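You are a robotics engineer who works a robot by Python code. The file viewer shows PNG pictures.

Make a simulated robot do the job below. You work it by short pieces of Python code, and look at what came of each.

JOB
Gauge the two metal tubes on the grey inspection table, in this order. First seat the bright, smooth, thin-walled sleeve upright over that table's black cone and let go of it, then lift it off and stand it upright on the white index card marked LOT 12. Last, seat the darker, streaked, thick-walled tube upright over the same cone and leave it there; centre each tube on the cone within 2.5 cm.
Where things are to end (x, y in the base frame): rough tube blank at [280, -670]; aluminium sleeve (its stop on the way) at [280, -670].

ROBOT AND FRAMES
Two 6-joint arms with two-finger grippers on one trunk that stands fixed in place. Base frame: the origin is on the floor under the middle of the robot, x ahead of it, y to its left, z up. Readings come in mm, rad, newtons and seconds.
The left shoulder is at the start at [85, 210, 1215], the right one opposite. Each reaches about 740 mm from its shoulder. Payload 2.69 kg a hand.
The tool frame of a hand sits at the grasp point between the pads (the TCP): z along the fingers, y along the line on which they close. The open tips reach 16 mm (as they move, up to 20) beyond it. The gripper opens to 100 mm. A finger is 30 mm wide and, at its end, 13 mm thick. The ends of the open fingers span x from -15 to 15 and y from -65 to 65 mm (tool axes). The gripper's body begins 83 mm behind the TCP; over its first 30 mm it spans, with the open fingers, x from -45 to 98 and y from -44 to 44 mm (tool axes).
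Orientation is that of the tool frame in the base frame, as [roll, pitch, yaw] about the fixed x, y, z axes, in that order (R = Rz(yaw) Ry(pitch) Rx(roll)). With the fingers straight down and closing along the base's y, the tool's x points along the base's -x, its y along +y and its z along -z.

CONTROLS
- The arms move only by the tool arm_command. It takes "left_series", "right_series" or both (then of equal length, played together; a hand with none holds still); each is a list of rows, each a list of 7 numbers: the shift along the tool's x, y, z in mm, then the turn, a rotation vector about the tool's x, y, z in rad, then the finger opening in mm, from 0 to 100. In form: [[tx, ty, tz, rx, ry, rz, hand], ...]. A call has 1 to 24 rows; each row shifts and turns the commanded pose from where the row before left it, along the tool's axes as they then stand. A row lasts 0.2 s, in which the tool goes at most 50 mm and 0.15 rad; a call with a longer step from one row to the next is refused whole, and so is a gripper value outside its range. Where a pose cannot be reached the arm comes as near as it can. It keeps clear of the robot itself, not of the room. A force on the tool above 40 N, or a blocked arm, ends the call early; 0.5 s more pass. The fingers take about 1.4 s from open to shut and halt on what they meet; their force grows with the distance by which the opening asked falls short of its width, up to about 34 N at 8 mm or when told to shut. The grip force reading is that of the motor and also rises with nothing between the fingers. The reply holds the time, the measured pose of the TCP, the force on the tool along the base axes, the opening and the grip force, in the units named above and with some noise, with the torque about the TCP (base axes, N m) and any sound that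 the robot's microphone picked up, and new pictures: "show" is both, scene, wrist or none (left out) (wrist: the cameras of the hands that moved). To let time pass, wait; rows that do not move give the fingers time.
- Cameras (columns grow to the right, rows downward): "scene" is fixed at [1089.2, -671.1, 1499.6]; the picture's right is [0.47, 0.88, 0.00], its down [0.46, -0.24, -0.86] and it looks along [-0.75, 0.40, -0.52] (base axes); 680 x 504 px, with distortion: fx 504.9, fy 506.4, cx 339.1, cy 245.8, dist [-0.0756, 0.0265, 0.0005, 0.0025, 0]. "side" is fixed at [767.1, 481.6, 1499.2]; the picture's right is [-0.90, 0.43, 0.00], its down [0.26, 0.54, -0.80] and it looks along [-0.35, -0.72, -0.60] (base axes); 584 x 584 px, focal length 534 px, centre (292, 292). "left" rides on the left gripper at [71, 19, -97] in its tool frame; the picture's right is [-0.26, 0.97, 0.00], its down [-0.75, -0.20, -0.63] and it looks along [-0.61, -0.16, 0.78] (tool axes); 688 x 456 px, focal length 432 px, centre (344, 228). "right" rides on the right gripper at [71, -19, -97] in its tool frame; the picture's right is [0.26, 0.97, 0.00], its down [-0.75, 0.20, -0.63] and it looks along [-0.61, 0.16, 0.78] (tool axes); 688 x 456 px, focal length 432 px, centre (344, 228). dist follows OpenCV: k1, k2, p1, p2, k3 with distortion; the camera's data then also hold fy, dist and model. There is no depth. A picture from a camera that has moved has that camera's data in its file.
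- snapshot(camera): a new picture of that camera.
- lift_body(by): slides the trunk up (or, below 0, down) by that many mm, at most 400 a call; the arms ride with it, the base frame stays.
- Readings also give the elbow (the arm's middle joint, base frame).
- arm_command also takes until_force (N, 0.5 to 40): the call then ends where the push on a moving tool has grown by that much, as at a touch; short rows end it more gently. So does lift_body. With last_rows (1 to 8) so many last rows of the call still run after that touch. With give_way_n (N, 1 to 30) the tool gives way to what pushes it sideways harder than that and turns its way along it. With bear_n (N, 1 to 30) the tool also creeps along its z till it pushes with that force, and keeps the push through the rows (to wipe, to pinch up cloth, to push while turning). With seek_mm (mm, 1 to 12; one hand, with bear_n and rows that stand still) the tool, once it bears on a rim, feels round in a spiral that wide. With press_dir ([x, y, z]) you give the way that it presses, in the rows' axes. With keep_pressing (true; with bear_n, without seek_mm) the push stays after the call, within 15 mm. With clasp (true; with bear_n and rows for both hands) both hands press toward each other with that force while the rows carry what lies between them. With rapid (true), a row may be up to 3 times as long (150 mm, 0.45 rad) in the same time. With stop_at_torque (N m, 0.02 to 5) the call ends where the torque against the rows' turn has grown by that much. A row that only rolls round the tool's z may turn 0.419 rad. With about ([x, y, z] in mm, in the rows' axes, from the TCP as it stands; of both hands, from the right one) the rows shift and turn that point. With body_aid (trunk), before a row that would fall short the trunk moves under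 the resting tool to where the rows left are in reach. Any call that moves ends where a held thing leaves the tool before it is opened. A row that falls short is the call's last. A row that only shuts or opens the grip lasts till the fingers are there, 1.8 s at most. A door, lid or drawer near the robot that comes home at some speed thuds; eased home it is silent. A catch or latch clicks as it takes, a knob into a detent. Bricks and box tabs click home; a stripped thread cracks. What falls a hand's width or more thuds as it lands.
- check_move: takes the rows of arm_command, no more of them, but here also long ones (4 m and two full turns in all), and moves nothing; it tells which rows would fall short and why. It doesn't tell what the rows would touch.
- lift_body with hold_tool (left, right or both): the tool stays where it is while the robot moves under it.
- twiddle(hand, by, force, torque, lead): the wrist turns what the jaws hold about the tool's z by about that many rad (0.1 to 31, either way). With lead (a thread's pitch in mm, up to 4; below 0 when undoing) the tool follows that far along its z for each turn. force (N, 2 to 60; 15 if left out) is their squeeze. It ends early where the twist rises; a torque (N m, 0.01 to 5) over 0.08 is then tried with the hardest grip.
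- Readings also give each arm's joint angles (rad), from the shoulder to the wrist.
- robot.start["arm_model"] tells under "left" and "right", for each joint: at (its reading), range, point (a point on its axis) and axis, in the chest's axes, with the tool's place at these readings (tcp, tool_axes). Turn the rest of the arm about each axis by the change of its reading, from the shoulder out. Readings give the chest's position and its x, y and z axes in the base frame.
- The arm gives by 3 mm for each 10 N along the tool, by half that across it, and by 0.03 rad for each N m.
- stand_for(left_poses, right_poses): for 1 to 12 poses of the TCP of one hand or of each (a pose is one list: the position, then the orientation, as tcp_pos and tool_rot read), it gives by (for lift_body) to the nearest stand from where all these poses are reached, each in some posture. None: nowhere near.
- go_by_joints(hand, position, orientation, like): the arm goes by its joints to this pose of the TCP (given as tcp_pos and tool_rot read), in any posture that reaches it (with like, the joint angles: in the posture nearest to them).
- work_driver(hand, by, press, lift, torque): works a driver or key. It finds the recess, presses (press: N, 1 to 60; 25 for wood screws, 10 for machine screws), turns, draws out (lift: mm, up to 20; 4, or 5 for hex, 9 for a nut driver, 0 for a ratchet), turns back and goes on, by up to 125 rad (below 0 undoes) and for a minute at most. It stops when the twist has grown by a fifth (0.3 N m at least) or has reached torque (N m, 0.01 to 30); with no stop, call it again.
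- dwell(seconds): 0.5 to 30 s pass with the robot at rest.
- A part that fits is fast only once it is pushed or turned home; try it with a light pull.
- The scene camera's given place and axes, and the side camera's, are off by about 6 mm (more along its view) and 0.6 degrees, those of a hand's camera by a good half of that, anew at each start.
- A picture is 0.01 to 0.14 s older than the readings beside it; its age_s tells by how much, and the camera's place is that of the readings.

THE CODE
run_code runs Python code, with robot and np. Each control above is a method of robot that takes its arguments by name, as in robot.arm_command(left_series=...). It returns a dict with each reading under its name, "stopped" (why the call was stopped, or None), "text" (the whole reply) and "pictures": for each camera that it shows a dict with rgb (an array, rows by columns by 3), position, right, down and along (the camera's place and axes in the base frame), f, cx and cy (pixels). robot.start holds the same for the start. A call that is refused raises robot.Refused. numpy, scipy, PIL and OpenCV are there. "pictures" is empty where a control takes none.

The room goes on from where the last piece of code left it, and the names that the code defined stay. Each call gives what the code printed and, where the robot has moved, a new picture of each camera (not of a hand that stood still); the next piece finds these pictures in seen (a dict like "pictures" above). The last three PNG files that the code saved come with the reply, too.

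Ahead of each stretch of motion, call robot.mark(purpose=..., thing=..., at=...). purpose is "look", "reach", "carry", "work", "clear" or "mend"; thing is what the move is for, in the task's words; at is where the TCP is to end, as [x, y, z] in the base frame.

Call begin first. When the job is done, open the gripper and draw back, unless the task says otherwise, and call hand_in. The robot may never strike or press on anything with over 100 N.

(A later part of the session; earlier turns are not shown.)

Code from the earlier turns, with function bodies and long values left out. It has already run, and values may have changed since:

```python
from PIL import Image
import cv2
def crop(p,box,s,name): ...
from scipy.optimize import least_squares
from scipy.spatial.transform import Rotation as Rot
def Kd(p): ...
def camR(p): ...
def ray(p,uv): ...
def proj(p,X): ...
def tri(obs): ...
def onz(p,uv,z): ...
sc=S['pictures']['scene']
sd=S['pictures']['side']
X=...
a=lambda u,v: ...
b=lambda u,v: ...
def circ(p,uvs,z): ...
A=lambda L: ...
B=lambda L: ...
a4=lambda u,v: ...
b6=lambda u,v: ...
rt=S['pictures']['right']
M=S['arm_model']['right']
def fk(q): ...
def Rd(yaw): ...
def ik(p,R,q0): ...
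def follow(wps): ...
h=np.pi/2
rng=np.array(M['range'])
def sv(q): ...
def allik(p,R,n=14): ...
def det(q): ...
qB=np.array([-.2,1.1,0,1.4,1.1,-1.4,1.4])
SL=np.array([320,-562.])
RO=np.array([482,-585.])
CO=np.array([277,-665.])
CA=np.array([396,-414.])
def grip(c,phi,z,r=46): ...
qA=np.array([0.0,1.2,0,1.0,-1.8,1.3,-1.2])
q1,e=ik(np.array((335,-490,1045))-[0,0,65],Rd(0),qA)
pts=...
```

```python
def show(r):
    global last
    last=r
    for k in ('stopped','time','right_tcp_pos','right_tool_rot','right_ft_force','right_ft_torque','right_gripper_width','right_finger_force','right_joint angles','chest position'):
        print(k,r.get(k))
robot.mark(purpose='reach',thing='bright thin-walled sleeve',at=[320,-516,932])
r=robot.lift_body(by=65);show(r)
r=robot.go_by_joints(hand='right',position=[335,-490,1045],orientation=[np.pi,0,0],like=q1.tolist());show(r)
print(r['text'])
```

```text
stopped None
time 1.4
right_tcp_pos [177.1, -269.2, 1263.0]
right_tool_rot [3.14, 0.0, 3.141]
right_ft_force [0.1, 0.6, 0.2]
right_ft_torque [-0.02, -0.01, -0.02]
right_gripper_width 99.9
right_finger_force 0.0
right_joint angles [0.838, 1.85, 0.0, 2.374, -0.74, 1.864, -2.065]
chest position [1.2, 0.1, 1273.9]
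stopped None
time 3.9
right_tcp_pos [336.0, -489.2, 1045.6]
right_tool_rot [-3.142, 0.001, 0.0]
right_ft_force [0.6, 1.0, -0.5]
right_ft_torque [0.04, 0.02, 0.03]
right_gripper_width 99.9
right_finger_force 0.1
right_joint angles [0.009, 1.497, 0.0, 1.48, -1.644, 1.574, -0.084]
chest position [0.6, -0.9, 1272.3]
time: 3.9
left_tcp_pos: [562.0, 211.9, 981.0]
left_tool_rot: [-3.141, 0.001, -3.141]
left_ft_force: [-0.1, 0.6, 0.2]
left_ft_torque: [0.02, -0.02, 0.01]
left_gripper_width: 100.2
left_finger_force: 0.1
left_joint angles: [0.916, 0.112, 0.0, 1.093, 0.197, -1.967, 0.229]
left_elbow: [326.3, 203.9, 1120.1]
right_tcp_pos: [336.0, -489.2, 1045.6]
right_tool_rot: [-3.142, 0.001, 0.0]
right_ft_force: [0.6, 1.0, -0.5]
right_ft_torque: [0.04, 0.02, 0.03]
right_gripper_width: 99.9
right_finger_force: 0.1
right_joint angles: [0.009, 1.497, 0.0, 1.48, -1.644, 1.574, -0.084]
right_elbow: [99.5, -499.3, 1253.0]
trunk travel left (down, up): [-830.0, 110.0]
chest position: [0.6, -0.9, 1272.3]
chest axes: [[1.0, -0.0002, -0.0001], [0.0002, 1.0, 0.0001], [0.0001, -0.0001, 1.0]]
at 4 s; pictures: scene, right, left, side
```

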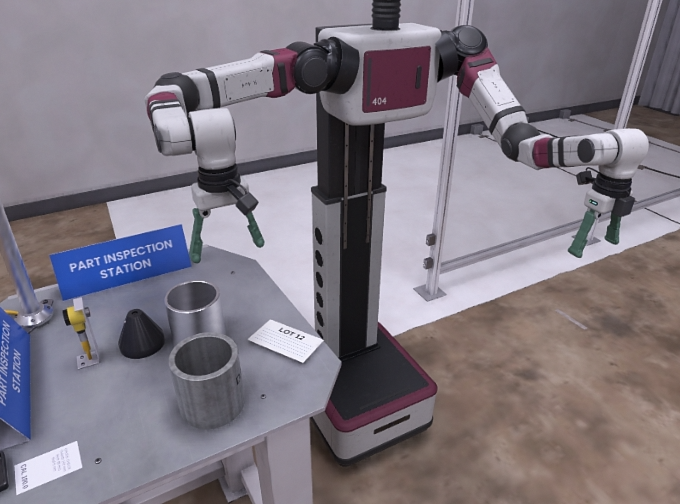

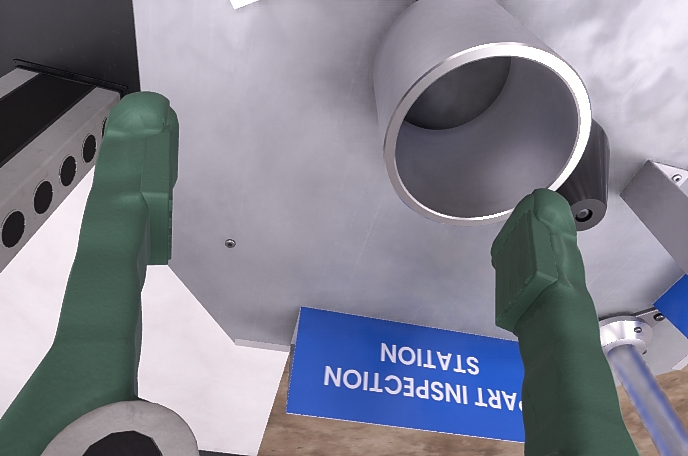

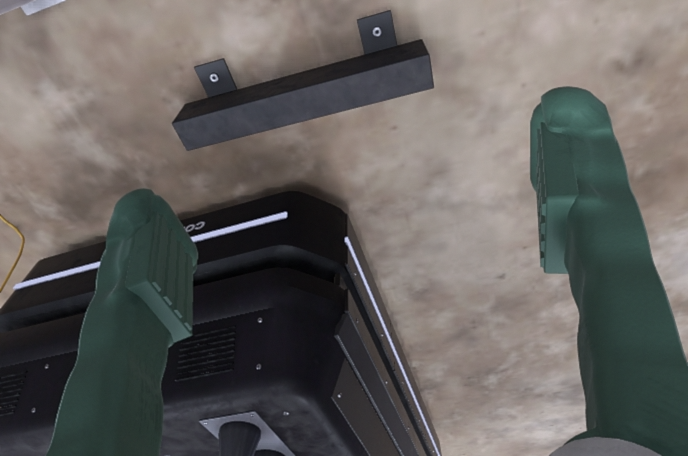

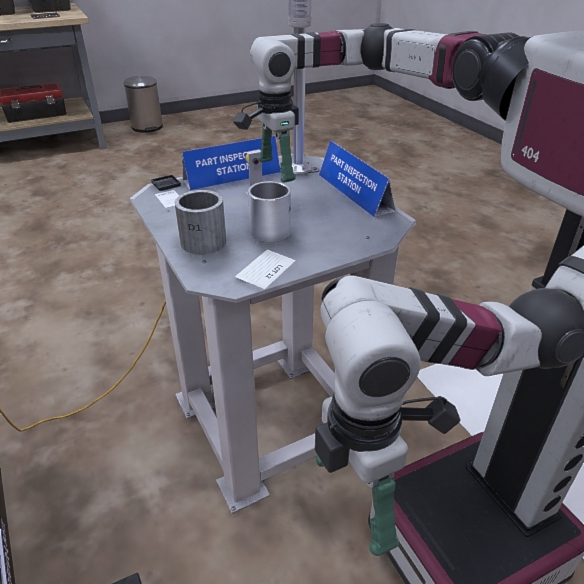

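```python
P1=dict(seen);w1=seen['right'];r1=last
print({k:v for k,v in w1.items() if k!='rgb'})
crop(w1,(360,0,688,250),4,'c1.png')
def edgefit(p,c,rad,z,sign=0,span=4,angs=None):
    g=cv2.GaussianBlur(p['rgb'].astype(np.float32),(0,0),.7)
    from scipy.ndimage import map_coordinates as mc
    out=[]
    for t in (np.radians(np.arange(0,360,4)) if angs is None else np.radians(angs)):
        rr=np.linspace(rad-span,rad+span,61)
        X=np.c_[c[0]+rr*np.cos(t),c[1]+rr*np.sin(t),np.full(61,z)]
        uv=proj(p,X)
        H,W=g.shape[:2]
        if uv.min()<1 or uv[:,0].max()>W-1 or uv[:,1].max()>H-1: continue
        col=np.array([mc(g[...,k],[uv[:,1]-.5,uv[:,0]-.5],order=1) for k in range(3)])
        if np.any(col[1]-col[0]>12): continue
        from scipy.ndimage import gaussian_filter1d as gf
        d=gf(col.mean(0),2,order=1); d=np.abs(d) if sign==0 else d*sign
        i=d.argmax()
        if 2<i<58 and d[i]>.8: out.append(uv[i])
    return np.array(out)
def rcirc(p,uvs,z):
    P=np.array([onz(p,uv,z)[:2] for uv in uvs])
    r=least_squares(lambda x:np.linalg.norm(P-x[:2],axis=1)-x[2],[*P.mean(0),40],loss='soft_l1',f_scale=.3)
    return r.x.round(1),np.median(np.abs(r.fun)).round(2),len(P)
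print(circ(w1,[(384,150),(500,42),(592,115),(465,225),(420,76),(405,202)],950))
print(circ(w1,[(396,152),(500,56),(578,120),(465,218)],950))
print('screw2',tri([(w1,(230.5,244)),(sc,a4(771,50)),(sd,(367.5,237.5))]),onz(w1,(230.5,244),845))
print('cone',tri([(w1,(584,213.5)),(sc,a(173,298))]))
```

```text
{'position': array([ 408.9, -472. , 1141. ]), 'right': array([ 0.256 , -0.9666, -0.0013]), 'down': array([-0.7504, -0.1996,  0.6302]), 'along': array([-0.6095, -0.1603, -0.7764]), 'f': 431.7, 'cx': 344.0, 'cy': 228.0, 'age_s': 0.026}
(array([ 327. , -565.3,   49.7]), np.float64(0.3))
(array([ 326.4, -565.5,   43.9]), np.float64(0.2))
screw2 (array([ 125.19382388, -434.98085033,  842.74905527]), [np.float64(4.134623464705218), np.float64(3.875147044548652), np.float64(1.2579161441324136)]) [ 131.80879028 -438.00940903  845.        ]
cone (array([ 286.90029413, -661.7880426 ,  925.724815  ]), [np.float64(3.1278749529118417), np.float64(3.127874952911845)])
at 4 s; pictures: c1.png
```

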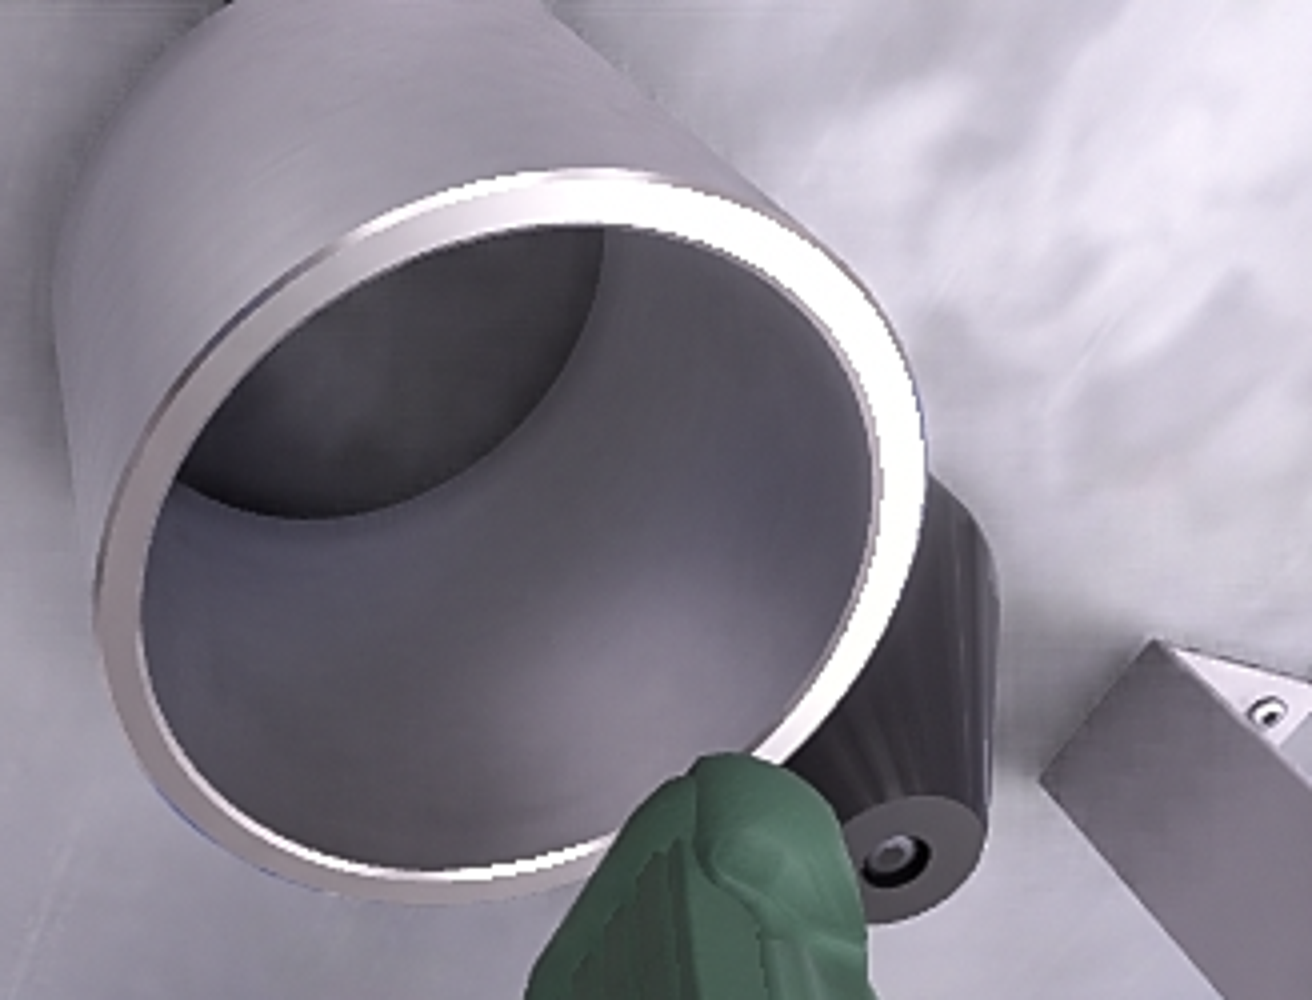

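```python
from scipy.interpolate import PchipInterpolator
def pose(r=None):
    r=r or last
    return np.array(r['right_tcp_pos'],float),Rot.from_euler('xyz',r['right_tool_rot']).as_matrix()
def mkrows(poses,grips,p0=None,R0=None):
    if p0 is None:p0,R0=pose()
    rows=[]
    for (p,R),g in zip(poses,grips):
        rows.append([*(R0.T@(p-p0)).tolist(),*Rot.from_matrix(R0.T@R).as_rotvec().tolist(),float(g)]);p0,R0=p,R
    return rows
def line(p1,R1,n,p0=None,R0=None,ease=True):
    if p0 is None:p0,R0=pose()
    p1=np.array(p1,float);rv=Rot.from_matrix(R0.T@R1).as_rotvec();o=[]
    for t in np.linspace(0,1,n+1)[1:]:
        s=t*t*(3-2*t) if ease else t
        o.append((p0+(p1-p0)*s,R0@Rot.from_rotvec(rv*s).as_matrix()))
    return o
r=robot.arm_command(right_series=mkrows(line([324,-518,988],Rd(0),5),[34]*5));show(r)
```

```text
stopped None
time 5.3
right_tcp_pos [322.4, -519.6, 987.1]
right_tool_rot [-3.141, -0.002, -0.002]
right_ft_force [1.2, -1.1, -0.2]
right_ft_torque [0.03, -0.03, 0.0]
right_gripper_width 33.6
right_finger_force 0.0
right_joint angles [-0.063, 1.389, 0.0, 1.361, -1.735, 1.473, -0.223]
chest position [0.7, -1.1, 1272.3]
at 5 s; pictures: scene, right, side
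```

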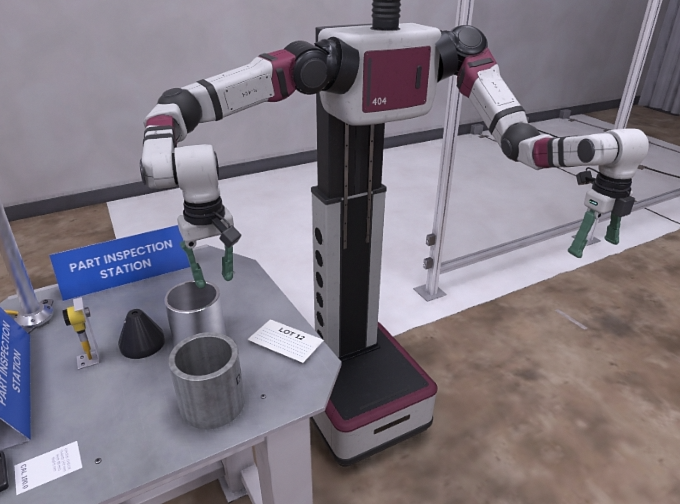

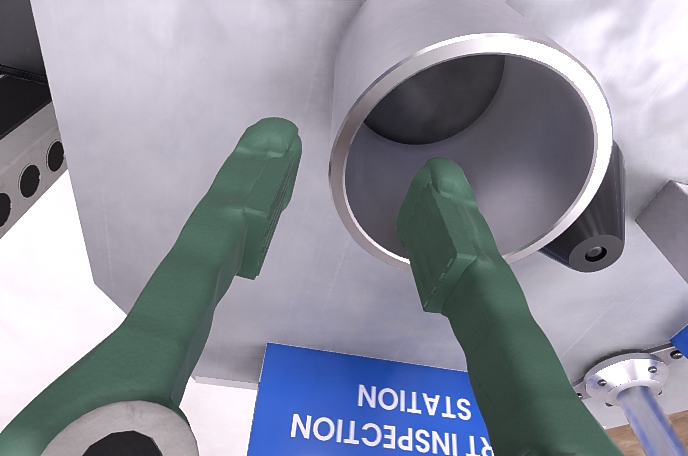

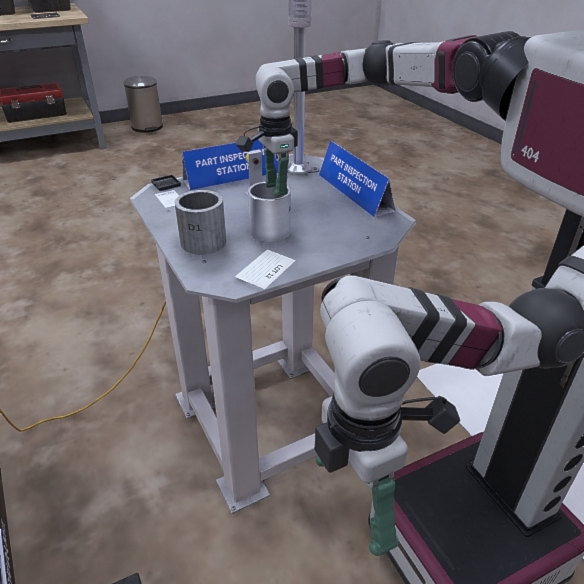

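```python
P2=dict(seen);w2=seen['right'];r2=last
crop(w2,(320,0,688,290),4,'c1.png')
crop(w2,(200,100,500,330),4,'c2.png')
im=Image.new('RGB',(1600,1200))
for i,(p,box) in enumerate([(P1['scene'],(180,200,280,275)),(P2['scene'],(165,230,265,305)),(P1['side'],(230,120,330,195)),(sd,(360,70,460,145))]):
    im.paste(Image.fromarray(p['rgb']).crop(box).resize((800,600),Image.BICUBIC),((i%2)*800,(i//2)*600))
im.save('c3.png')
```

```text
at 5 s; pictures: c1.png, c2.png, c3.png
```

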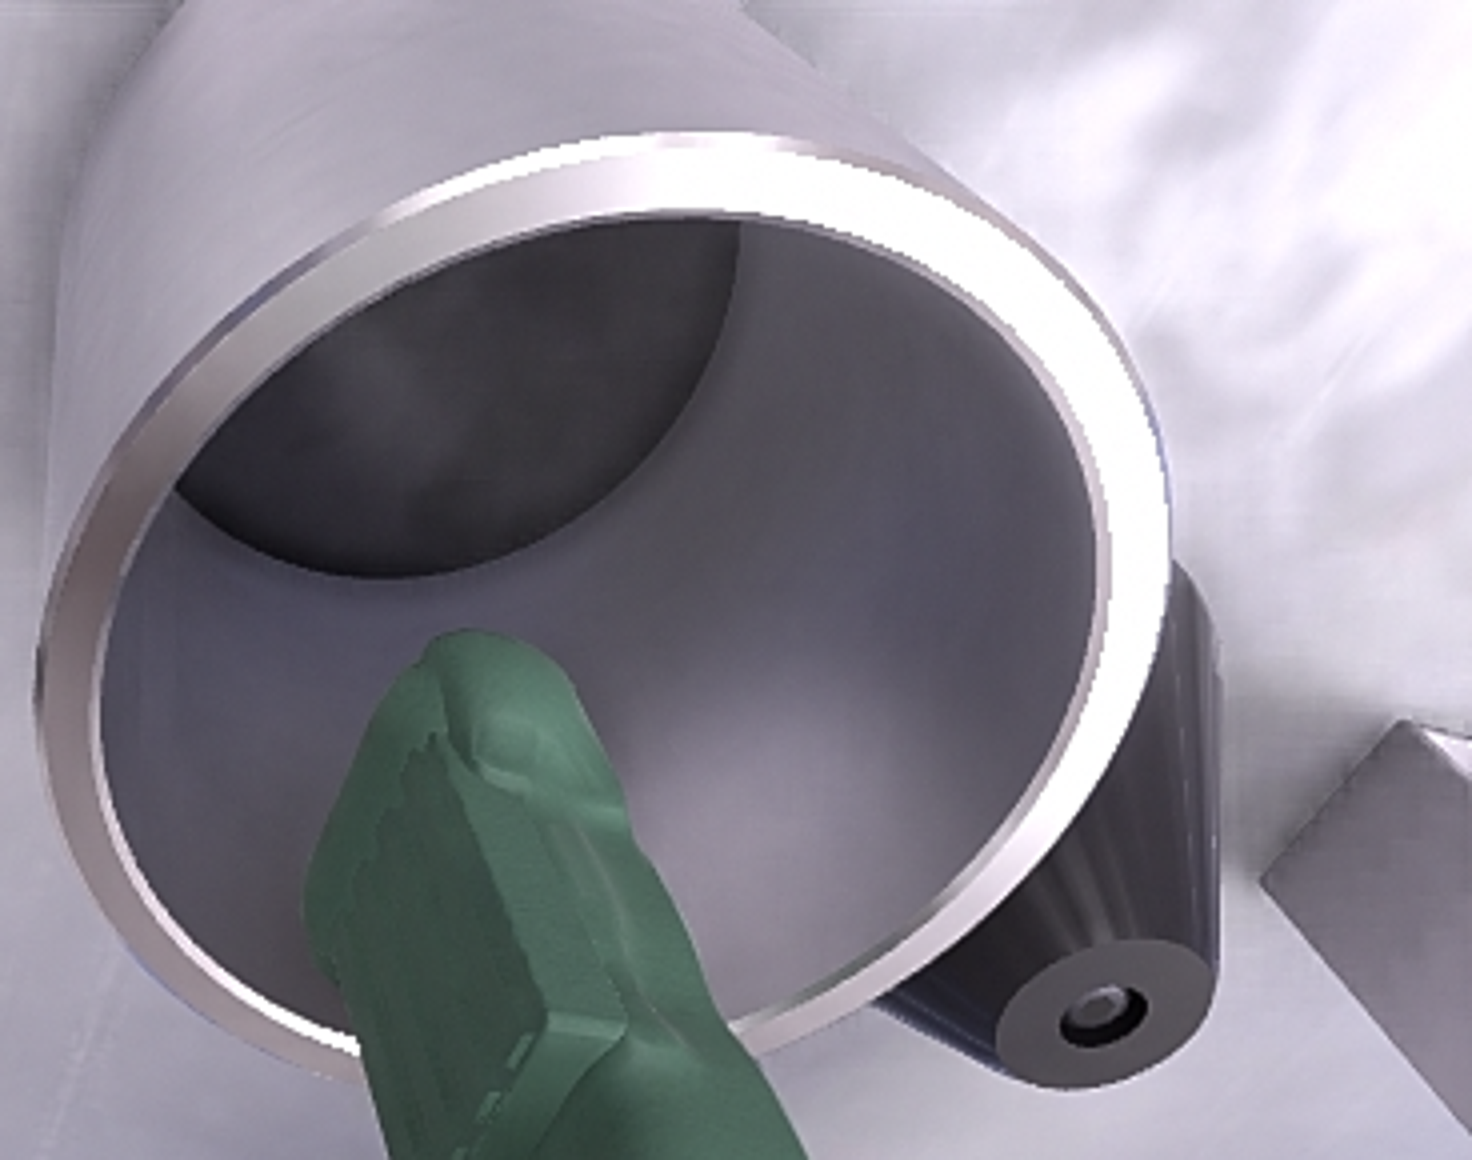

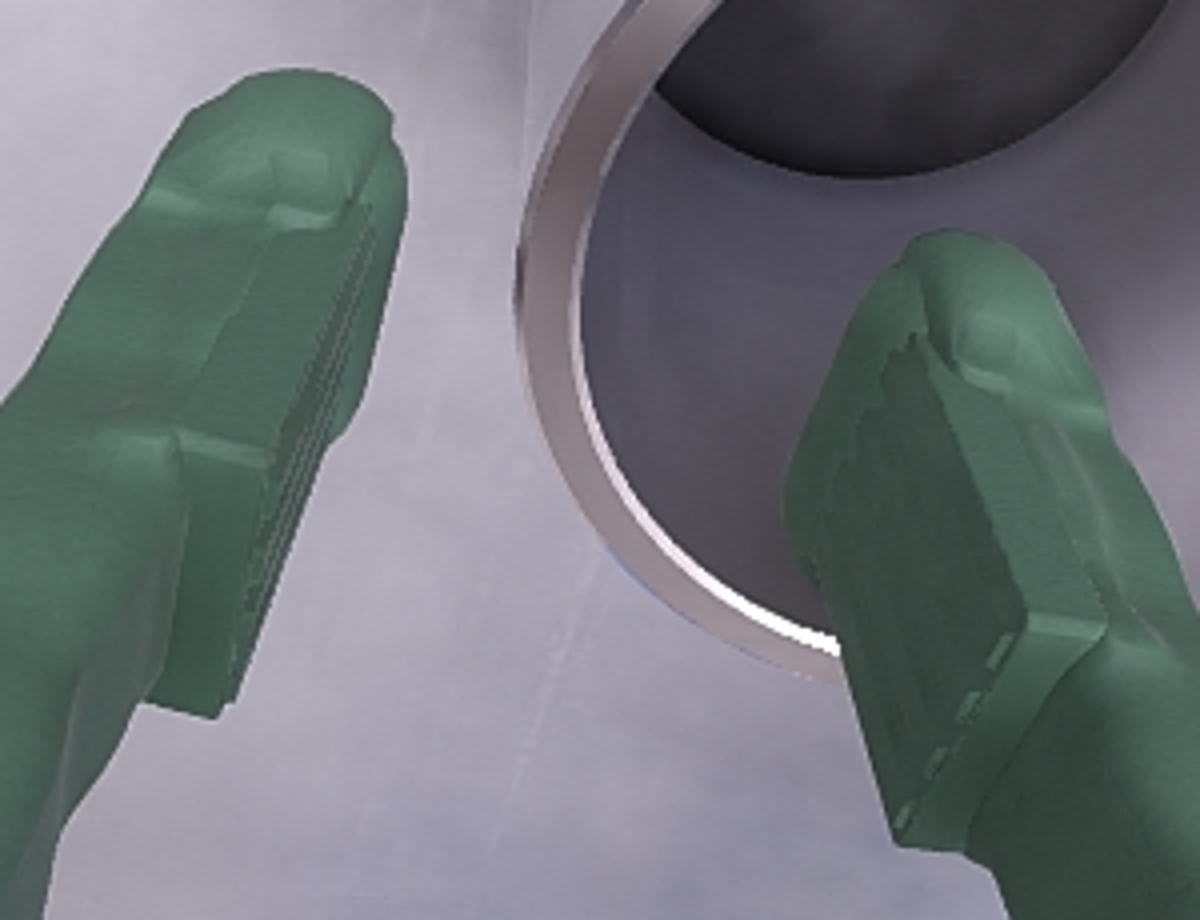

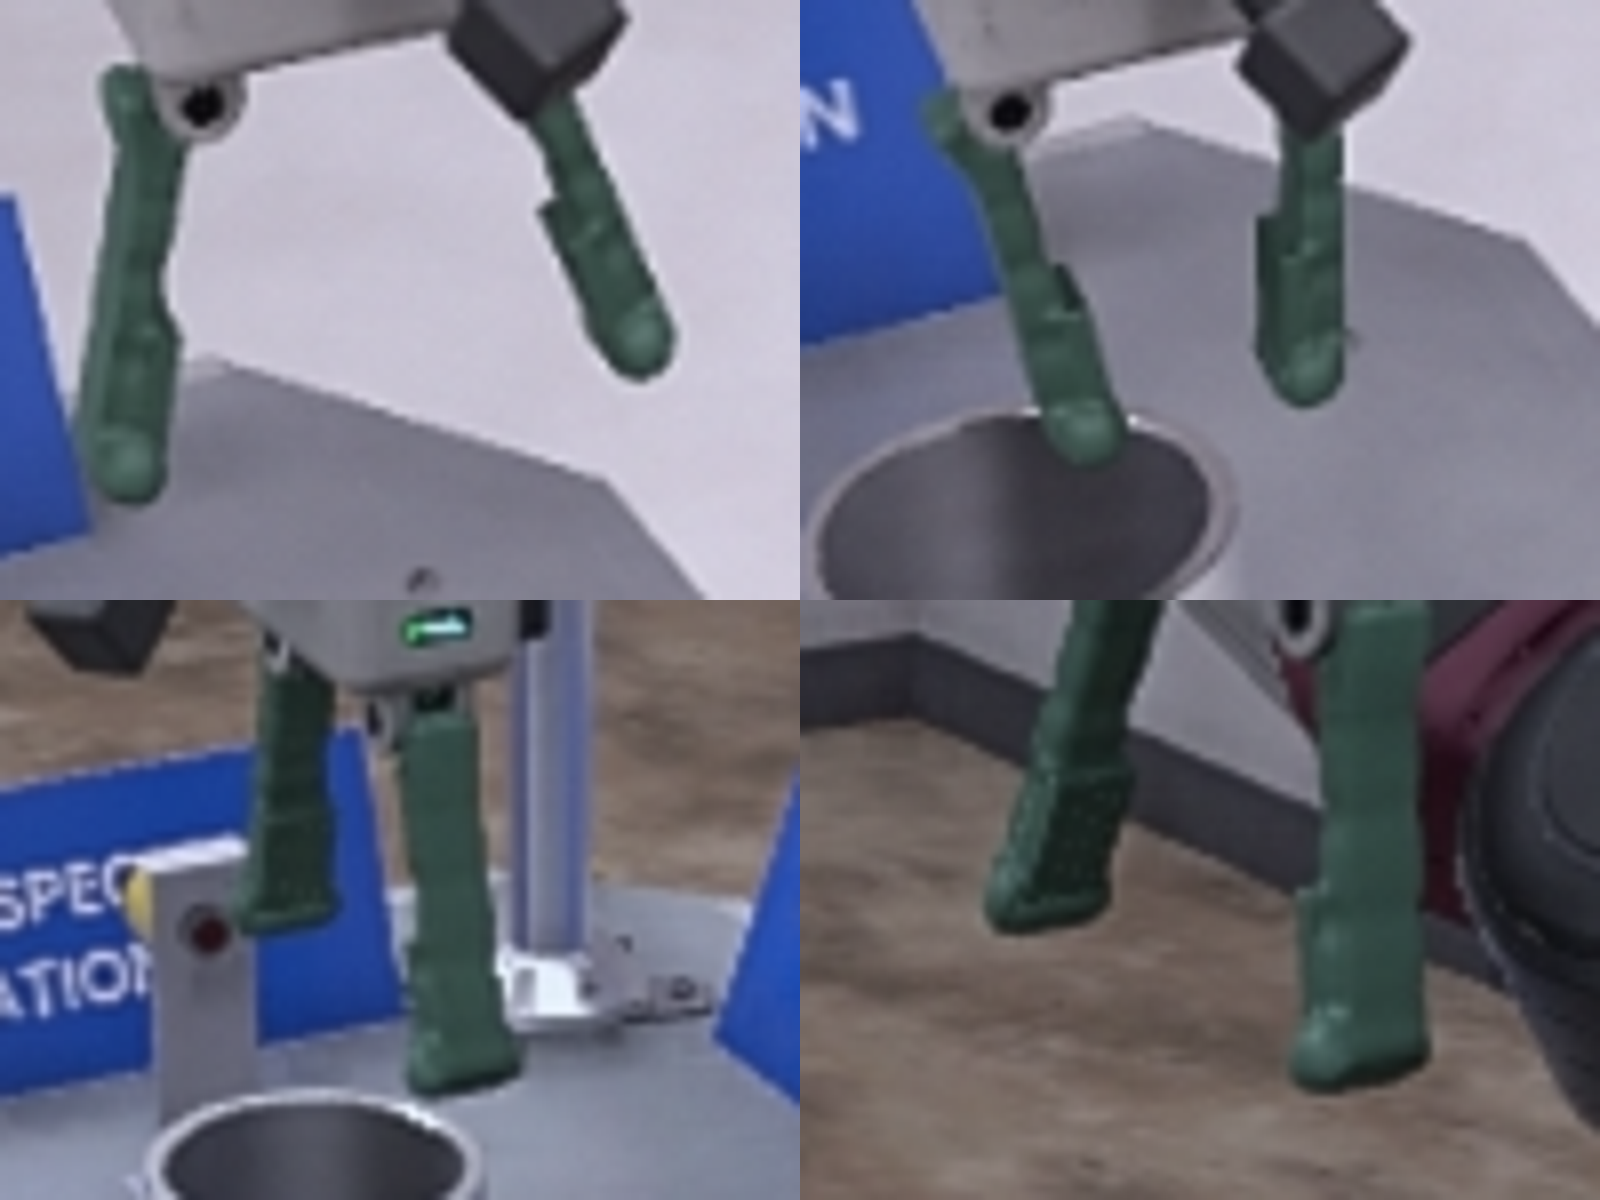

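```python
def toolcam(w,r):
    p,R=pose(r);c=dict(w);c['position']=R.T@(w['position']-p)
    for k in('right','down','along'):c[k]=R.T@w[k]
    return c
tc=toolcam(w2,r2);print({k:np.round(v,3) for k,v in tc.items() if k!='rgb'})
print({k:np.round(v,3) for k,v in toolcam(w1,r1).items() if k!='rgb'})
def sym(uL,uR):
    f=lambda X:np.r_[proj(tc,X*[1,-1,1])[0]-uL,proj(tc,X)[0]-uR]
    r=least_squares(f,np.array([10.,20,0]));return r.x.round(1),r.fun.round(1)
c=lambda u,v:np.array((200+u/4,100+v/4))
print('top near',sym(c(272,462),c(1028,622)))
print('bot near',sym(c(365,205),c(915,335)))
print('top far',sym(c(222,715),c(897,842)))
im=Image.new('RGB',(1300,1100))
im.paste(Image.fromarray(w1['rgb']).crop((80,80,210,300)).resize((650,1100),Image.BICUBIC),(0,0))
im.paste(Image.fromarray(w1['rgb']).crop((475,160,605,380)).resize((650,1100),Image.BICUBIC),(650,0))
im.save('c1.png')
```

```text
{'position': array([ 73.757, -18.505, -96.742]), 'right': array([ 0.257,  0.967, -0.002]), 'down': array([-0.752,  0.198, -0.629]), 'along': array([-0.608,  0.163,  0.777]), 'f': np.float64(431.7), 'cx': np.float64(344.0), 'cy': np.float64(228.0), 'age_s': np.float64(0.019)}
{'position': array([ 72.805, -17.161, -95.48 ]), 'right': array([0.256, 0.967, 0.001]), 'down': array([-0.751,  0.2  , -0.629]), 'along': array([-0.609,  0.16 ,  0.777]), 'f': np.float64(431.7), 'cx': np.float64(344.0), 'cy': np.float64(228.0), 'age_s': np.float64(0.026)}
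top near (array([ 21.7,  19.5, -31.3]), array([-0.1,  0.7,  0.2, -0.8]))
bot near (array([21.9, 17.5, -5.6]), array([-0.1,  0.4,  0.1, -0.4]))
top far (array([  3.5,  19.6, -30.9]), array([-0.1,  0.8,  0.1, -0.8]))
at 5 s; pictures: c1.png
```

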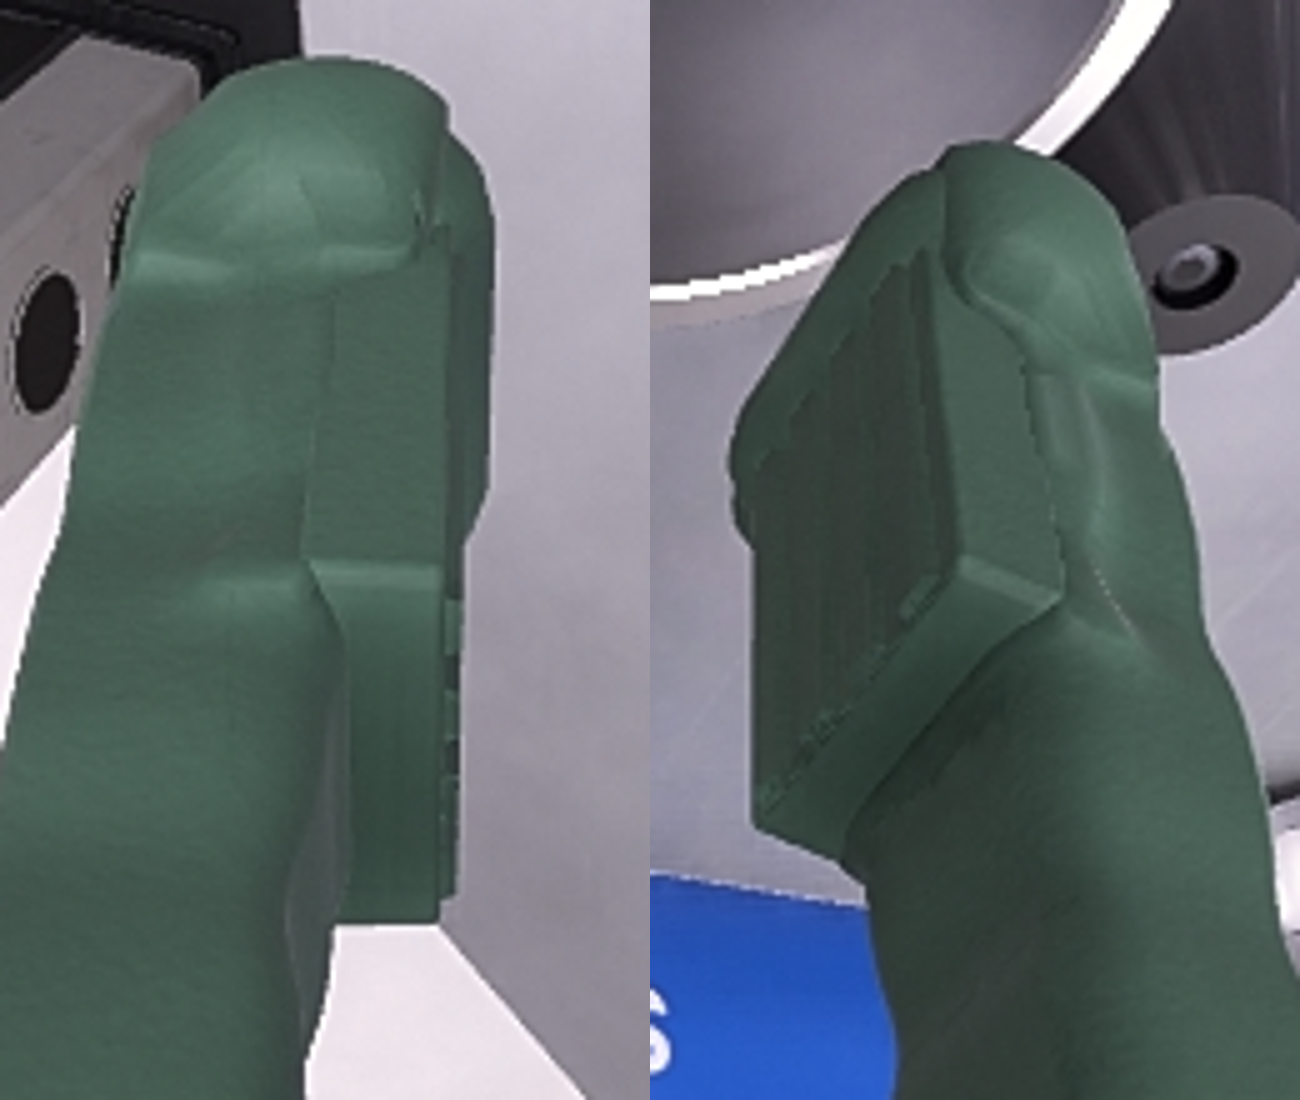

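```python
for i in range(4):
    s=robot.snapshot(camera='right');print(s.keys() if i==0 else '',s.get('right_tcp_pos'),s['pictures']['right']['position'],s['pictures']['right']['along'])
print(w2['position'])
cl=lambda u,v:np.array((80+u/5,80+v/5));cr=lambda u,v:np.array((475+(u-650)/5,160+v/5))
tc['position']=np.array([71,-19,-97.])
print('top near',sym(cl(442,570),cr(958,565)))
print('bot near',sym(cl(448,235),cr(935,245)))
print('top far',sym(cl(440,922),cr(755,825)))
print('top near',sym(c(272,462),c(1028,622)))
print('bot near',sym(c(365,205),c(915,335)))
print('top far',sym(c(222,715),c(897,842)))
```

```text
dict_keys(['stopped', 'text', 'taken', 'pictures']) None [ 396.  -501.3 1084. ] [-0.6063 -0.1615 -0.7787]
 None [ 396.  -501.3 1084. ] [-0.6063 -0.1615 -0.7787]
 None [ 396.  -501.3 1084. ] [-0.6063 -0.1615 -0.7787]
 None [ 396.  -501.3 1084. ] [-0.6063 -0.1615 -0.7787]
[ 396.  -501.3 1084. ]
top near (array([ 17.4,  39. , -29.6]), array([-0.4,  1.8,  0.4, -2.1]))
bot near (array([18.9, 45.7, -6.7]), array([ 0.1, -0.4, -0.1,  0.5]))
top far (array([ -1.3,  38.9, -29.7]), array([-0.2,  1. ,  0.2, -1.1]))
top near (array([ 17.5,  20.1, -29.8]), array([-0.1,  0.7,  0.2, -0.8]))
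bot near (array([17.7, 18. , -3.4]), array([-0.1,  0.4,  0.1, -0.4]))
top far (array([ -1.1,  20.1, -29.4]), array([-0.1,  0.8,  0.1, -0.8]))
at 5 s; pictures: none, as the robot has not moved
```

```python
d1=lambda L:[(360+u/4,v/4) for u,v in L]; d2=lambda L:[(320+u/4,v/4) for u,v in L]
obs=[ # cam, circle, pts
('w1','slo',d1([(93,600),(170,400),(340,240),(580,168),(780,225),(880,320),(928,460),(880,640),(200,825),(420,905)])),
('w1','sli',d1([(143,600),(180,475),(350,295),(590,225),(780,300),(873,480),(820,660),(250,810),(430,868)])),
('w1','slb',d1([(185,485),(250,512),(320,519),(420,500),(520,435),(580,345),(604,240)])),
('w1','cot',d1([(846,828),(880,802),(925,795),(970,810),(987,845),(965,892),(920,918),(875,924)])),
('w2','slo',d2([(32,700),(105,480),(250,305),(420,193),(700,130),(950,190),(1100,335),(1172,540),(1110,780),(880,1000),(160,985),(300,1065)])),
('w2','sli',d2([(101,700),(176,485),(400,295),(700,221),(900,265),(1050,410),(1096,560),(1040,770),(900,925),(200,940),(330,1030)])),
('w2','slb',d2([(180,490),(270,555),(390,579),(520,550),(640,465),(715,350),(739,235)])),
('w2','cot',d2([(996,1040),(1030,975),(1090,945),(1150,939),(1200,958),(1215,990),(1185,1045),(1130,1078),(1070,1089),(1015,1074)])),
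('sc','slo',A([(382,210),(440,124),(610,72),(740,105),(766,160),(700,255),(540,305),(420,275)])),
('sd','slo',B([(703,145),(895,56),(1084,140),(895,232),(770,215),(1030,205)])),
('sc','roo',A([(414,645),(500,508),(690,437),(850,485),(895,570),(800,715),(610,778),(470,738)])),
('sd','roo',B([(46,250),(270,133),(473,215),(250,335),(110,315),(420,285)])),
('sc','rob',A([(520,1040),(600,1098),(700,1110),(820,1070),(900,1005),(938,920)])),
('sd','rob',B([(98,650),(170,698),(290,712),(420,688),(500,625)])),
('w0','roo',[(u/4,100+v/4) for u,v in [(3,428),(80,485),(135,595),(100,662),(20,681)]]),
('w0','rob',[(u/4,100+v/4) for u,v in [(100,153),(200,190),(280,255),(320,315)]]),
('sc','cob',A([(62,545),(100,600),(190,622),(290,597),(360,545),(385,490)])),
('sc','cot',A([(122,308),(178,271),(224,295),(168,330)])),
]
pobs={k:[('sc',u),('sd',v)] for k,(u,v) in pts.items() if k.startswith(('card','screw'))}
pobs['screw2'].append(('w1',(230.5,244)));pobs['cardTR'].append(('w0',(930/4,100+335/4)));pobs['cardBR'].append(('w0',(716/4,100+406/4)));pobs['cardTL'].append(('w1',(235,10)))
cams={'sc':sc,'sd':sd,'w0':rt,'w1':w1,'w2':w2}
def adj(p,e,extra=np.zeros(3)):
    c=dict(p);R=camR(p);c['position']=p['position']+R.T@e[:3]+extra
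    c['right'],c['down'],c['along']=Rot.from_rotvec(e[3:]/100).as_matrix()@R;return c
names=['slx','sly','slz','slo','sli','rox','roy','roz','roo','cox','coy','coz','cot','cob','tz']
g0=[324,-564,950,50,43.5,482,-585,950,53,280,-665,922,13,43,845]
pk=list(pobs)
def unpack(x):
    G=dict(zip(names,x[:15]));E=x[15:33].reshape(3,6);X=x[33:42].reshape(3,3);Pp=x[42:].reshape(-1,2)
    C={'sc':adj(sc,E[0]),'sd':adj(sd,E[1])}
    for i,k in enumerate(('w0','w1','w2')):C[k]=adj(cams[k],E[2],X[i])
    return G,E,X,Pp,C
def res(x):
    G,E,X,Pp,C=unpack(x);o=[]
    cs={'slo':(G['slx'],G['sly'],G['slz']-.8,G['slo']),'sli':(G['slx'],G['sly'],G['slz']-.8,G['sli']),'slb':(G['slx'],G['sly'],G['tz']+.8,G['sli']),
    'roo':(G['rox'],G['roy'],G['roz'],G['roo']),'rob':(G['rox'],G['roy'],G['tz'],G['roo']),'cot':(G['cox'],G['coy'],G['coz'],G['cot']),'cob':(G['cox'],G['coy'],G['tz'],G['cob'])}
    for cam,k,L in obs:
        cx,cy,z,rr=cs[k];p=C[cam]
        for uv in L:
            Q=onz(p,uv,z);o.append((np.hypot(Q[0]-cx,Q[1]-cy)-rr)*p['f']/np.linalg.norm(Q-p['position'])/.8)
    for i,k in enumerate(pk):
        for cam,uv in pobs[k]:o+=list((proj(C[cam],[*Pp[i],G['tz']])[0]-uv)/.6)
    return np.r_[o,E[0]/[4,4,6,.7,.7,.7],E[1]/[4,4,6,.7,.7,.7],E[2]/[2,2,3,.4,.4,.4],X.ravel()/1.]
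x0=np.r_[g0,np.zeros(27),np.ravel([onz(sc,pobs[k][0][1],845)[:2] for k in pk])]
sol=least_squares(res,x0,loss='soft_l1')
G,E,X,Pp,C=unpack(sol.x);sdv=np.sqrt(np.diag(np.linalg.inv(sol.jac.T@sol.jac)))
print({k:(round(float(v),1),round(float(s),1)) for (k,v),s in zip(G.items(),sdv)});print(E.round(2),X.round(1),dict(zip(pk,Pp.round(1))),Pp[:4].mean(0),np.std(sol.fun))
def Rg(phi,tilt=12):
    return Rd(phi-h)@Rot.from_rotvec([-np.radians(tilt),0,0]).as_matrix()
print(Rg(h)[:,2])
for deg in (70,90,110,130):
    phi=np.radians(deg);s=''
    for nm,cc in (('SL',SL),('CO',CO),('CA',CA),('RO',RO)):
        for z in (930,1025):
            q,e=ik(grip(cc,phi,z-65,48.5),Rg(phi),qA)
            ok=e<.5 and np.all(q>=rng[:,0]-1e-6) and np.all(q<=rng[:,1]+1e-6)
            s+=f' {nm}{z}:'+(f'{sv(q):3.0f}' if ok else ' --')+f'({q[5]:.2f})'
    print(deg,s)
```

```text
Traceback (most recent call last):
  File "code16", line 23, in <module>
    pobs={k:[('sc',u),('sd',v)] for k,(u,v) in pts.items() if k.startswith(('card','screw'))}
                                               ^^^^^^^^^
AttributeError: 'numpy.ndarray' object has no attribute 'items'. Did you mean: 'item'?
at 5 s; pictures: none, as the robot has not moved
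```

```python
pts0={'cardTL':(a4(921,237),b6(875,783)),'cardTR':(a4(1136,322),b6(686,955)),'cardBR':(a4(1053,411),b6(510,880)),'cardBL':(a4(832,318),b6(705,717)),
'screw':(a4(893,545),b6(326,789)),'screw2':(a4(771,50),(367.5,237.5))}
pobs={k:[('sc',u),('sd',v)] for k,(u,v) in pts0.items()}
pobs['screw2'].append(('w1',(230.5,244)));pobs['cardTR'].append(('w0',(930/4,100+335/4)));pobs['cardBR'].append(('w0',(716/4,100+406/4)));pobs['cardTL'].append(('w1',(235,10)))
cams={'sc':sc,'sd':sd,'w0':rt,'w1':w1,'w2':w2}
def adj(p,e,extra=np.zeros(3)):
    c=dict(p);R=camR(p);c['position']=p['position']+R.T@e[:3]+extra
    c['right'],c['down'],c['along']=Rot.from_rotvec(e[3:]/100).as_matrix()@R;return c
names=['slx','sly','slz','slo','sli','rox','roy','roz','roo','cox','coy','coz','cot','cob','tz']
g0=[324,-564,950,50,43.5,482,-585,950,53,280,-665,922,13,43,845]
pk=list(pobs)
def unpack(x):
    G=dict(zip(names,x[:15]));E=x[15:33].reshape(3,6);X=x[33:42].reshape(3,3);Pp=x[42:].reshape(-1,2)
    C={'sc':adj(sc,E[0]),'sd':adj(sd,E[1])}
    for i,k in enumerate(('w0','w1','w2')):C[k]=adj(cams[k],E[2],X[i])
    return G,E,X,Pp,C
def res(x):
    G,E,X,Pp,C=unpack(x);o=[]
    cs={'slo':(G['slx'],G['sly'],G['slz']-.8,G['slo']),'sli':(G['slx'],G['sly'],G['slz']-.8,G['sli']),'slb':(G['slx'],G['sly'],G['tz']+.8,G['sli']),
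    'roo':(G['rox'],G['roy'],G['roz'],G['roo']),'rob':(G['rox'],G['roy'],G['tz'],G['roo']),'cot':(G['cox'],G['coy'],G['coz'],G['cot']),'cob':(G['cox'],G['coy'],G['tz'],G['cob'])}
    for cam,k,L in obs:
        cx,cy,z,rr=cs[k];p=C[cam]
        for uv in L:
            Q=onz(p,uv,z);o.append((np.hypot(Q[0]-cx,Q[1]-cy)-rr)*p['f']/np.linalg.norm(Q-p['position'])/.8)
    for i,k in enumerate(pk):
        for cam,uv in pobs[k]:o+=list((proj(C[cam],[*Pp[i],G['tz']])[0]-uv)/.6)
    return np.r_[o,E[0]/[4,4,6,.7,.7,.7],E[1]/[4,4,6,.7,.7,.7],E[2]/[2,2,3,.4,.4,.4],X.ravel()/1.]
x0=np.r_[g0,np.zeros(27),np.ravel([onz(sc,pobs[k][0][1],845)[:2] for k in pk])]
sol=least_squares(res,x0,loss='soft_l1')
G,E,X,Pp,C=unpack(sol.x);sdv=np.sqrt(np.diag(np.linalg.inv(sol.jac.T@sol.jac)))
print({k:(round(float(v),1),round(float(s),1)) for (k,v),s in zip(G.items(),sdv)});print(E.round(2),X.round(1),dict(zip(pk,Pp.round(1))),Pp[:4].mean(0),np.std(sol.fun))
def Rg(phi,tilt=12):
    return Rd(phi-h)@Rot.from_rotvec([-np.radians(tilt),0,0]).as_matrix()
print(Rg(h)[:,2])
for deg in (70,90,110,130):
    phi=np.radians(deg);s=''
    for nm,cc in (('SL',SL),('CO',CO),('CA',CA),('RO',RO)):
        for z in (930,1025):
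            q,e=ik(grip(cc,phi,z-65,48.5),Rg(phi),qA)
            ok=e<.5 and np.all(q>=rng[:,0]-1e-6) and np.all(q<=rng[:,1]+1e-6)
            s+=f' {nm}{z}:'+(f'{sv(q):3.0f}' if ok else ' --')+f'({q[5]:.2f})'
    print(deg,s)
```

```text
{'slx': (324.1, 1.3), 'sly': (-562.9, 1.3), 'slz': (950.7, 2.7), 'slo': (49.4, 0.4), 'sli': (43.3, 0.3), 'rox': (485.3, 1.4), 'roy': (-585.2, 1.5), 'roz': (950.3, 2.8), 'roo': (53.4, 0.5), 'cox': (279.8, 1.7), 'coy': (-665.4, 1.8), 'coz': (914.4, 3.0), 'cot': (13.5, 0.2), 'cob': (43.4, 1.1), 'tz': (842.4, 3.0)}
[[ 0.95 -0.42 -6.15  0.34 -0.04  0.75]
 [-1.05 -0.63  1.02  0.05  0.07 -0.13]
 [-1.42  0.25  1.87  0.12  0.69  0.27]] [[ 0.  -0.1 -0.2]
 [-0.3 -0.3  0.3]
 [ 0.1  0.5 -0.2]] {'cardTL': array([ 325.7, -418.9]), 'cardTR': array([ 431.9, -349.6]), 'cardBR': array([ 473.5, -413.1]), 'cardBL': array([ 365.5, -481. ]), 'screw': array([ 510.8, -504.3]), 'screw2': array([ 126.7, -434.4])} [ 399.13196368 -415.62736795] 0.8807514982071727
[ 0.         -0.20791169 -0.9781476 ]
70  SL930: 79(1.61) SL1025: 58(1.72) CO930: 63(1.37) CO1025: 44(1.45) CA930: 95(2.00) CA1025: --(2.22) RO930: --(1.27) RO1025: 30(1.66)
90  SL930: 75(1.47) SL1025: 44(1.48) CO930: 64(1.22) CO1025: 24(1.13) CA930: 89(1.96) CA1025: --(2.18) RO930: 42(1.45) RO1025: 57(1.73)
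110  SL930: 69(1.29) SL1025:  8(1.00) CO930: 61(1.04) CO1025: --(0.85) CA930: 84(1.88) CA1025: --(2.06) RO930: 59(1.45) RO1025: 66(1.69)
130  SL930: 62(1.07) SL1025: --(0.87) CO930: 58(0.91) CO1025: --(0.81) CA930: 80(1.74) CA1025: 64(1.87) RO930: 64(1.39) RO1025: 67(1.61)
at 5 s; pictures: none, as the robot has not moved
```

```python
SL=np.array([G['slx'],G['sly']]);CO=np.array([G['cox'],G['coy']]);RO=np.array([G['rox'],G['roy']]);CA=Pp[:4].mean(0)
rad=np.radians
plan=[(SL,76,930),(SL,76,1020),(CO,72,1020),(CO,72,930),(CO,72,1020),((CO+CA)/2,96,1000),(CA,120,945),(CA,120,930),(CA,120,990),(RO,110,990),(RO,110,930),(RO,110,980),((RO+CO)/2,90,1020),(CO,72,1020),(CO,72,930)]
q=qA.copy();prev=plan[0]
for w in plan:
    ms=999;m6=0;me=0
    for t in np.linspace(0,1,5):
        cc=prev[0]*(1-t)+w[0]*t;ph=rad(prev[1]*(1-t)+w[1]*t);z=prev[2]*(1-t)+w[2]*t
        q,e=ik(grip(cc,ph,z-65,48.1),Rg(ph),q);ms=min(ms,sv(q));m6=max(m6,q[5]);me=max(me,e)
    print(w[0].round(),w[1:],q.round(2),round(ms),round(m6,2),round(me,2));prev=w
cmd=(np.array([323.,-518.8,987.4]),Rd(0))
rows=mkrows(line(grip(SL,rad(76),930,48.1),Rg(rad(76)),6,*cmd),[34]*6,*cmd)
print(robot.check_move(right_series=rows)['text'])
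```

```text
[ 324. -563.] (76, 930) [ 0.05  1.15  0.    1.41 -2.2   1.58  0.12] 79 1.58 0.0
[ 324. -563.] (76, 1020) [ 0.07  1.39  0.    1.51 -1.96  1.67  0.19] 58 1.67 0.0
[ 280. -665.] (72, 1020) [-0.1   1.52  0.    1.14 -1.78  1.44 -0.12] 46 1.67 0.0
[ 280. -665.] (72, 930) [-0.01  1.27  0.    1.02 -2.03  1.36 -0.18] 46 1.44 0.0
[ 280. -665.] (72, 1020) [-0.1   1.52  0.    1.14 -1.78  1.44 -0.12] 46 1.44 0.0
[ 339. -541.] (96, 1000) [-0.01  1.37  0.    1.64 -1.98  1.57 -0.04] 46 1.57 0.0
[ 399. -416.] (120, 945) [ 0.16  0.88  0.    1.85 -2.41  1.84 -0.31] 58 1.84 0.0
[ 399. -416.] (120, 930) [ 0.14  0.85  0.    1.83 -2.45  1.81 -0.34] 81 1.84 0.0
[ 399. -416.] (120, 990) [ 0.23  0.98  0.    1.9  -2.28  1.92 -0.24] 74 1.92 0.0
[ 485. -585.] (110, 990) [ 0.58  1.03  0.    0.91 -2.43  1.6  -0.75] 64 1.92 0.0
[ 485. -585.] (110, 930) [ 0.56  0.94  0.    0.78 -2.48  1.44 -0.79] 57 1.6 0.0
[ 485. -585.] (110, 980) [ 0.58  1.02  0.    0.9  -2.44  1.58 -0.76] 57 1.58 0.0
[ 383. -625.] (90, 1020) [ 0.3   1.28  0.    1.12 -2.14  1.64 -0.36] 64 1.65 0.0
[ 280. -665.] (72, 1020) [-0.1   1.52  0.    1.14 -1.78  1.44 -0.12] 46 1.64 0.0
[ 280. -665.] (72, 930) [-0.01  1.27  0.    1.02 -2.03  1.36 -0.18] 46 1.44 0.0
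every row is in reach
at 5 s; pictures: scene, side
```

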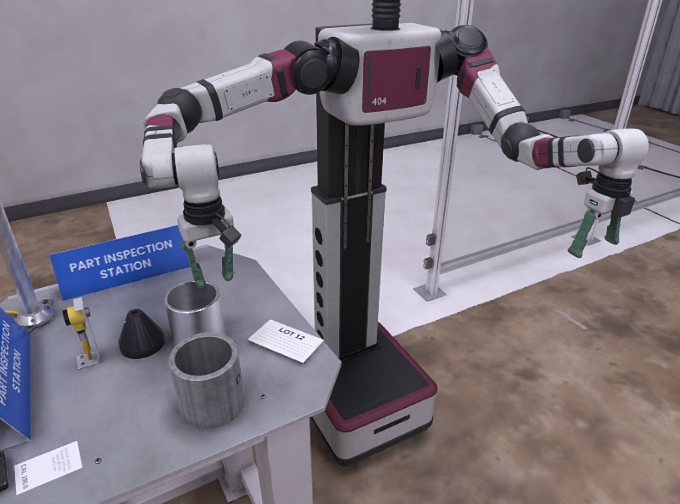

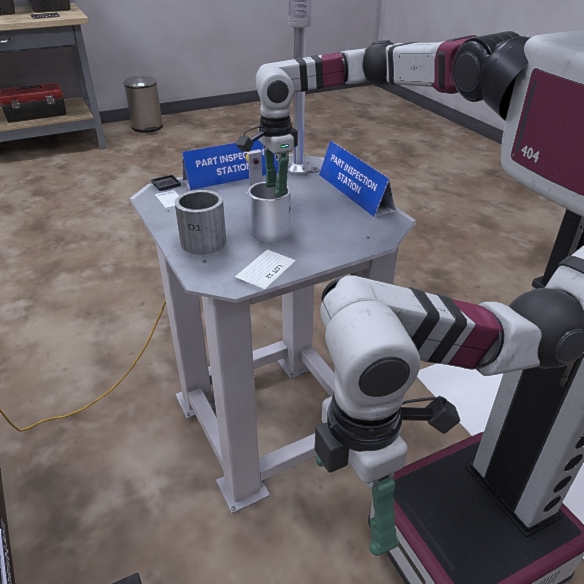

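```python
def go(poses,grips,**kw):
    global cmd
    if np.isscalar(grips):grips=[grips]*len(poses)
    r=robot.arm_command(right_series=mkrows(poses,grips,*cmd),**kw);show(r)
    cmd=poses[-1] if r['stopped'] is None else pose(r)
    return r
tgt=grip(SL,rad(76),930,48.1)
robot.mark(purpose='reach',thing='bright thin-walled sleeve',at=tgt.tolist())
r3=go(line(tgt,Rg(rad(76)),6,*cmd),34,show='wrist')
if r3['stopped'] is None and np.linalg.norm(r3['right_ft_force'])<4:
    r4=go([cmd],0)
Image.fromarray(r3['pictures']['right']['rgb']).save('c1.png')
```

```text
stopped None
time 6.9
right_tcp_pos [335.6, -515.8, 928.9]
right_tool_rot [2.936, 0.002, -0.243]
right_ft_force [-0.6, 0.8, 0.2]
right_ft_torque [-0.03, -0.02, -0.02]
right_gripper_width 33.6
right_finger_force 0.2
right_joint angles [0.058, 1.148, 0.0, 1.407, -2.199, 1.583, 0.11]
chest position [0.7, -1.0, 1272.3]
stopped None
time 8.0
right_tcp_pos [335.3, -517.1, 931.2]
right_tool_rot [2.938, 0.002, -0.246]
right_ft_force [-0.8, -0.8, 0.3]
right_ft_torque [0.08, -0.04, -0.08]
right_gripper_width 7.6
right_finger_force 33.7
right_joint angles [0.058, 1.152, 0.0, 1.407, -2.196, 1.583, 0.112]
chest position [0.5, -1.1, 1272.3]
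at 8 s; pictures: scene, right, side, c1.png
```

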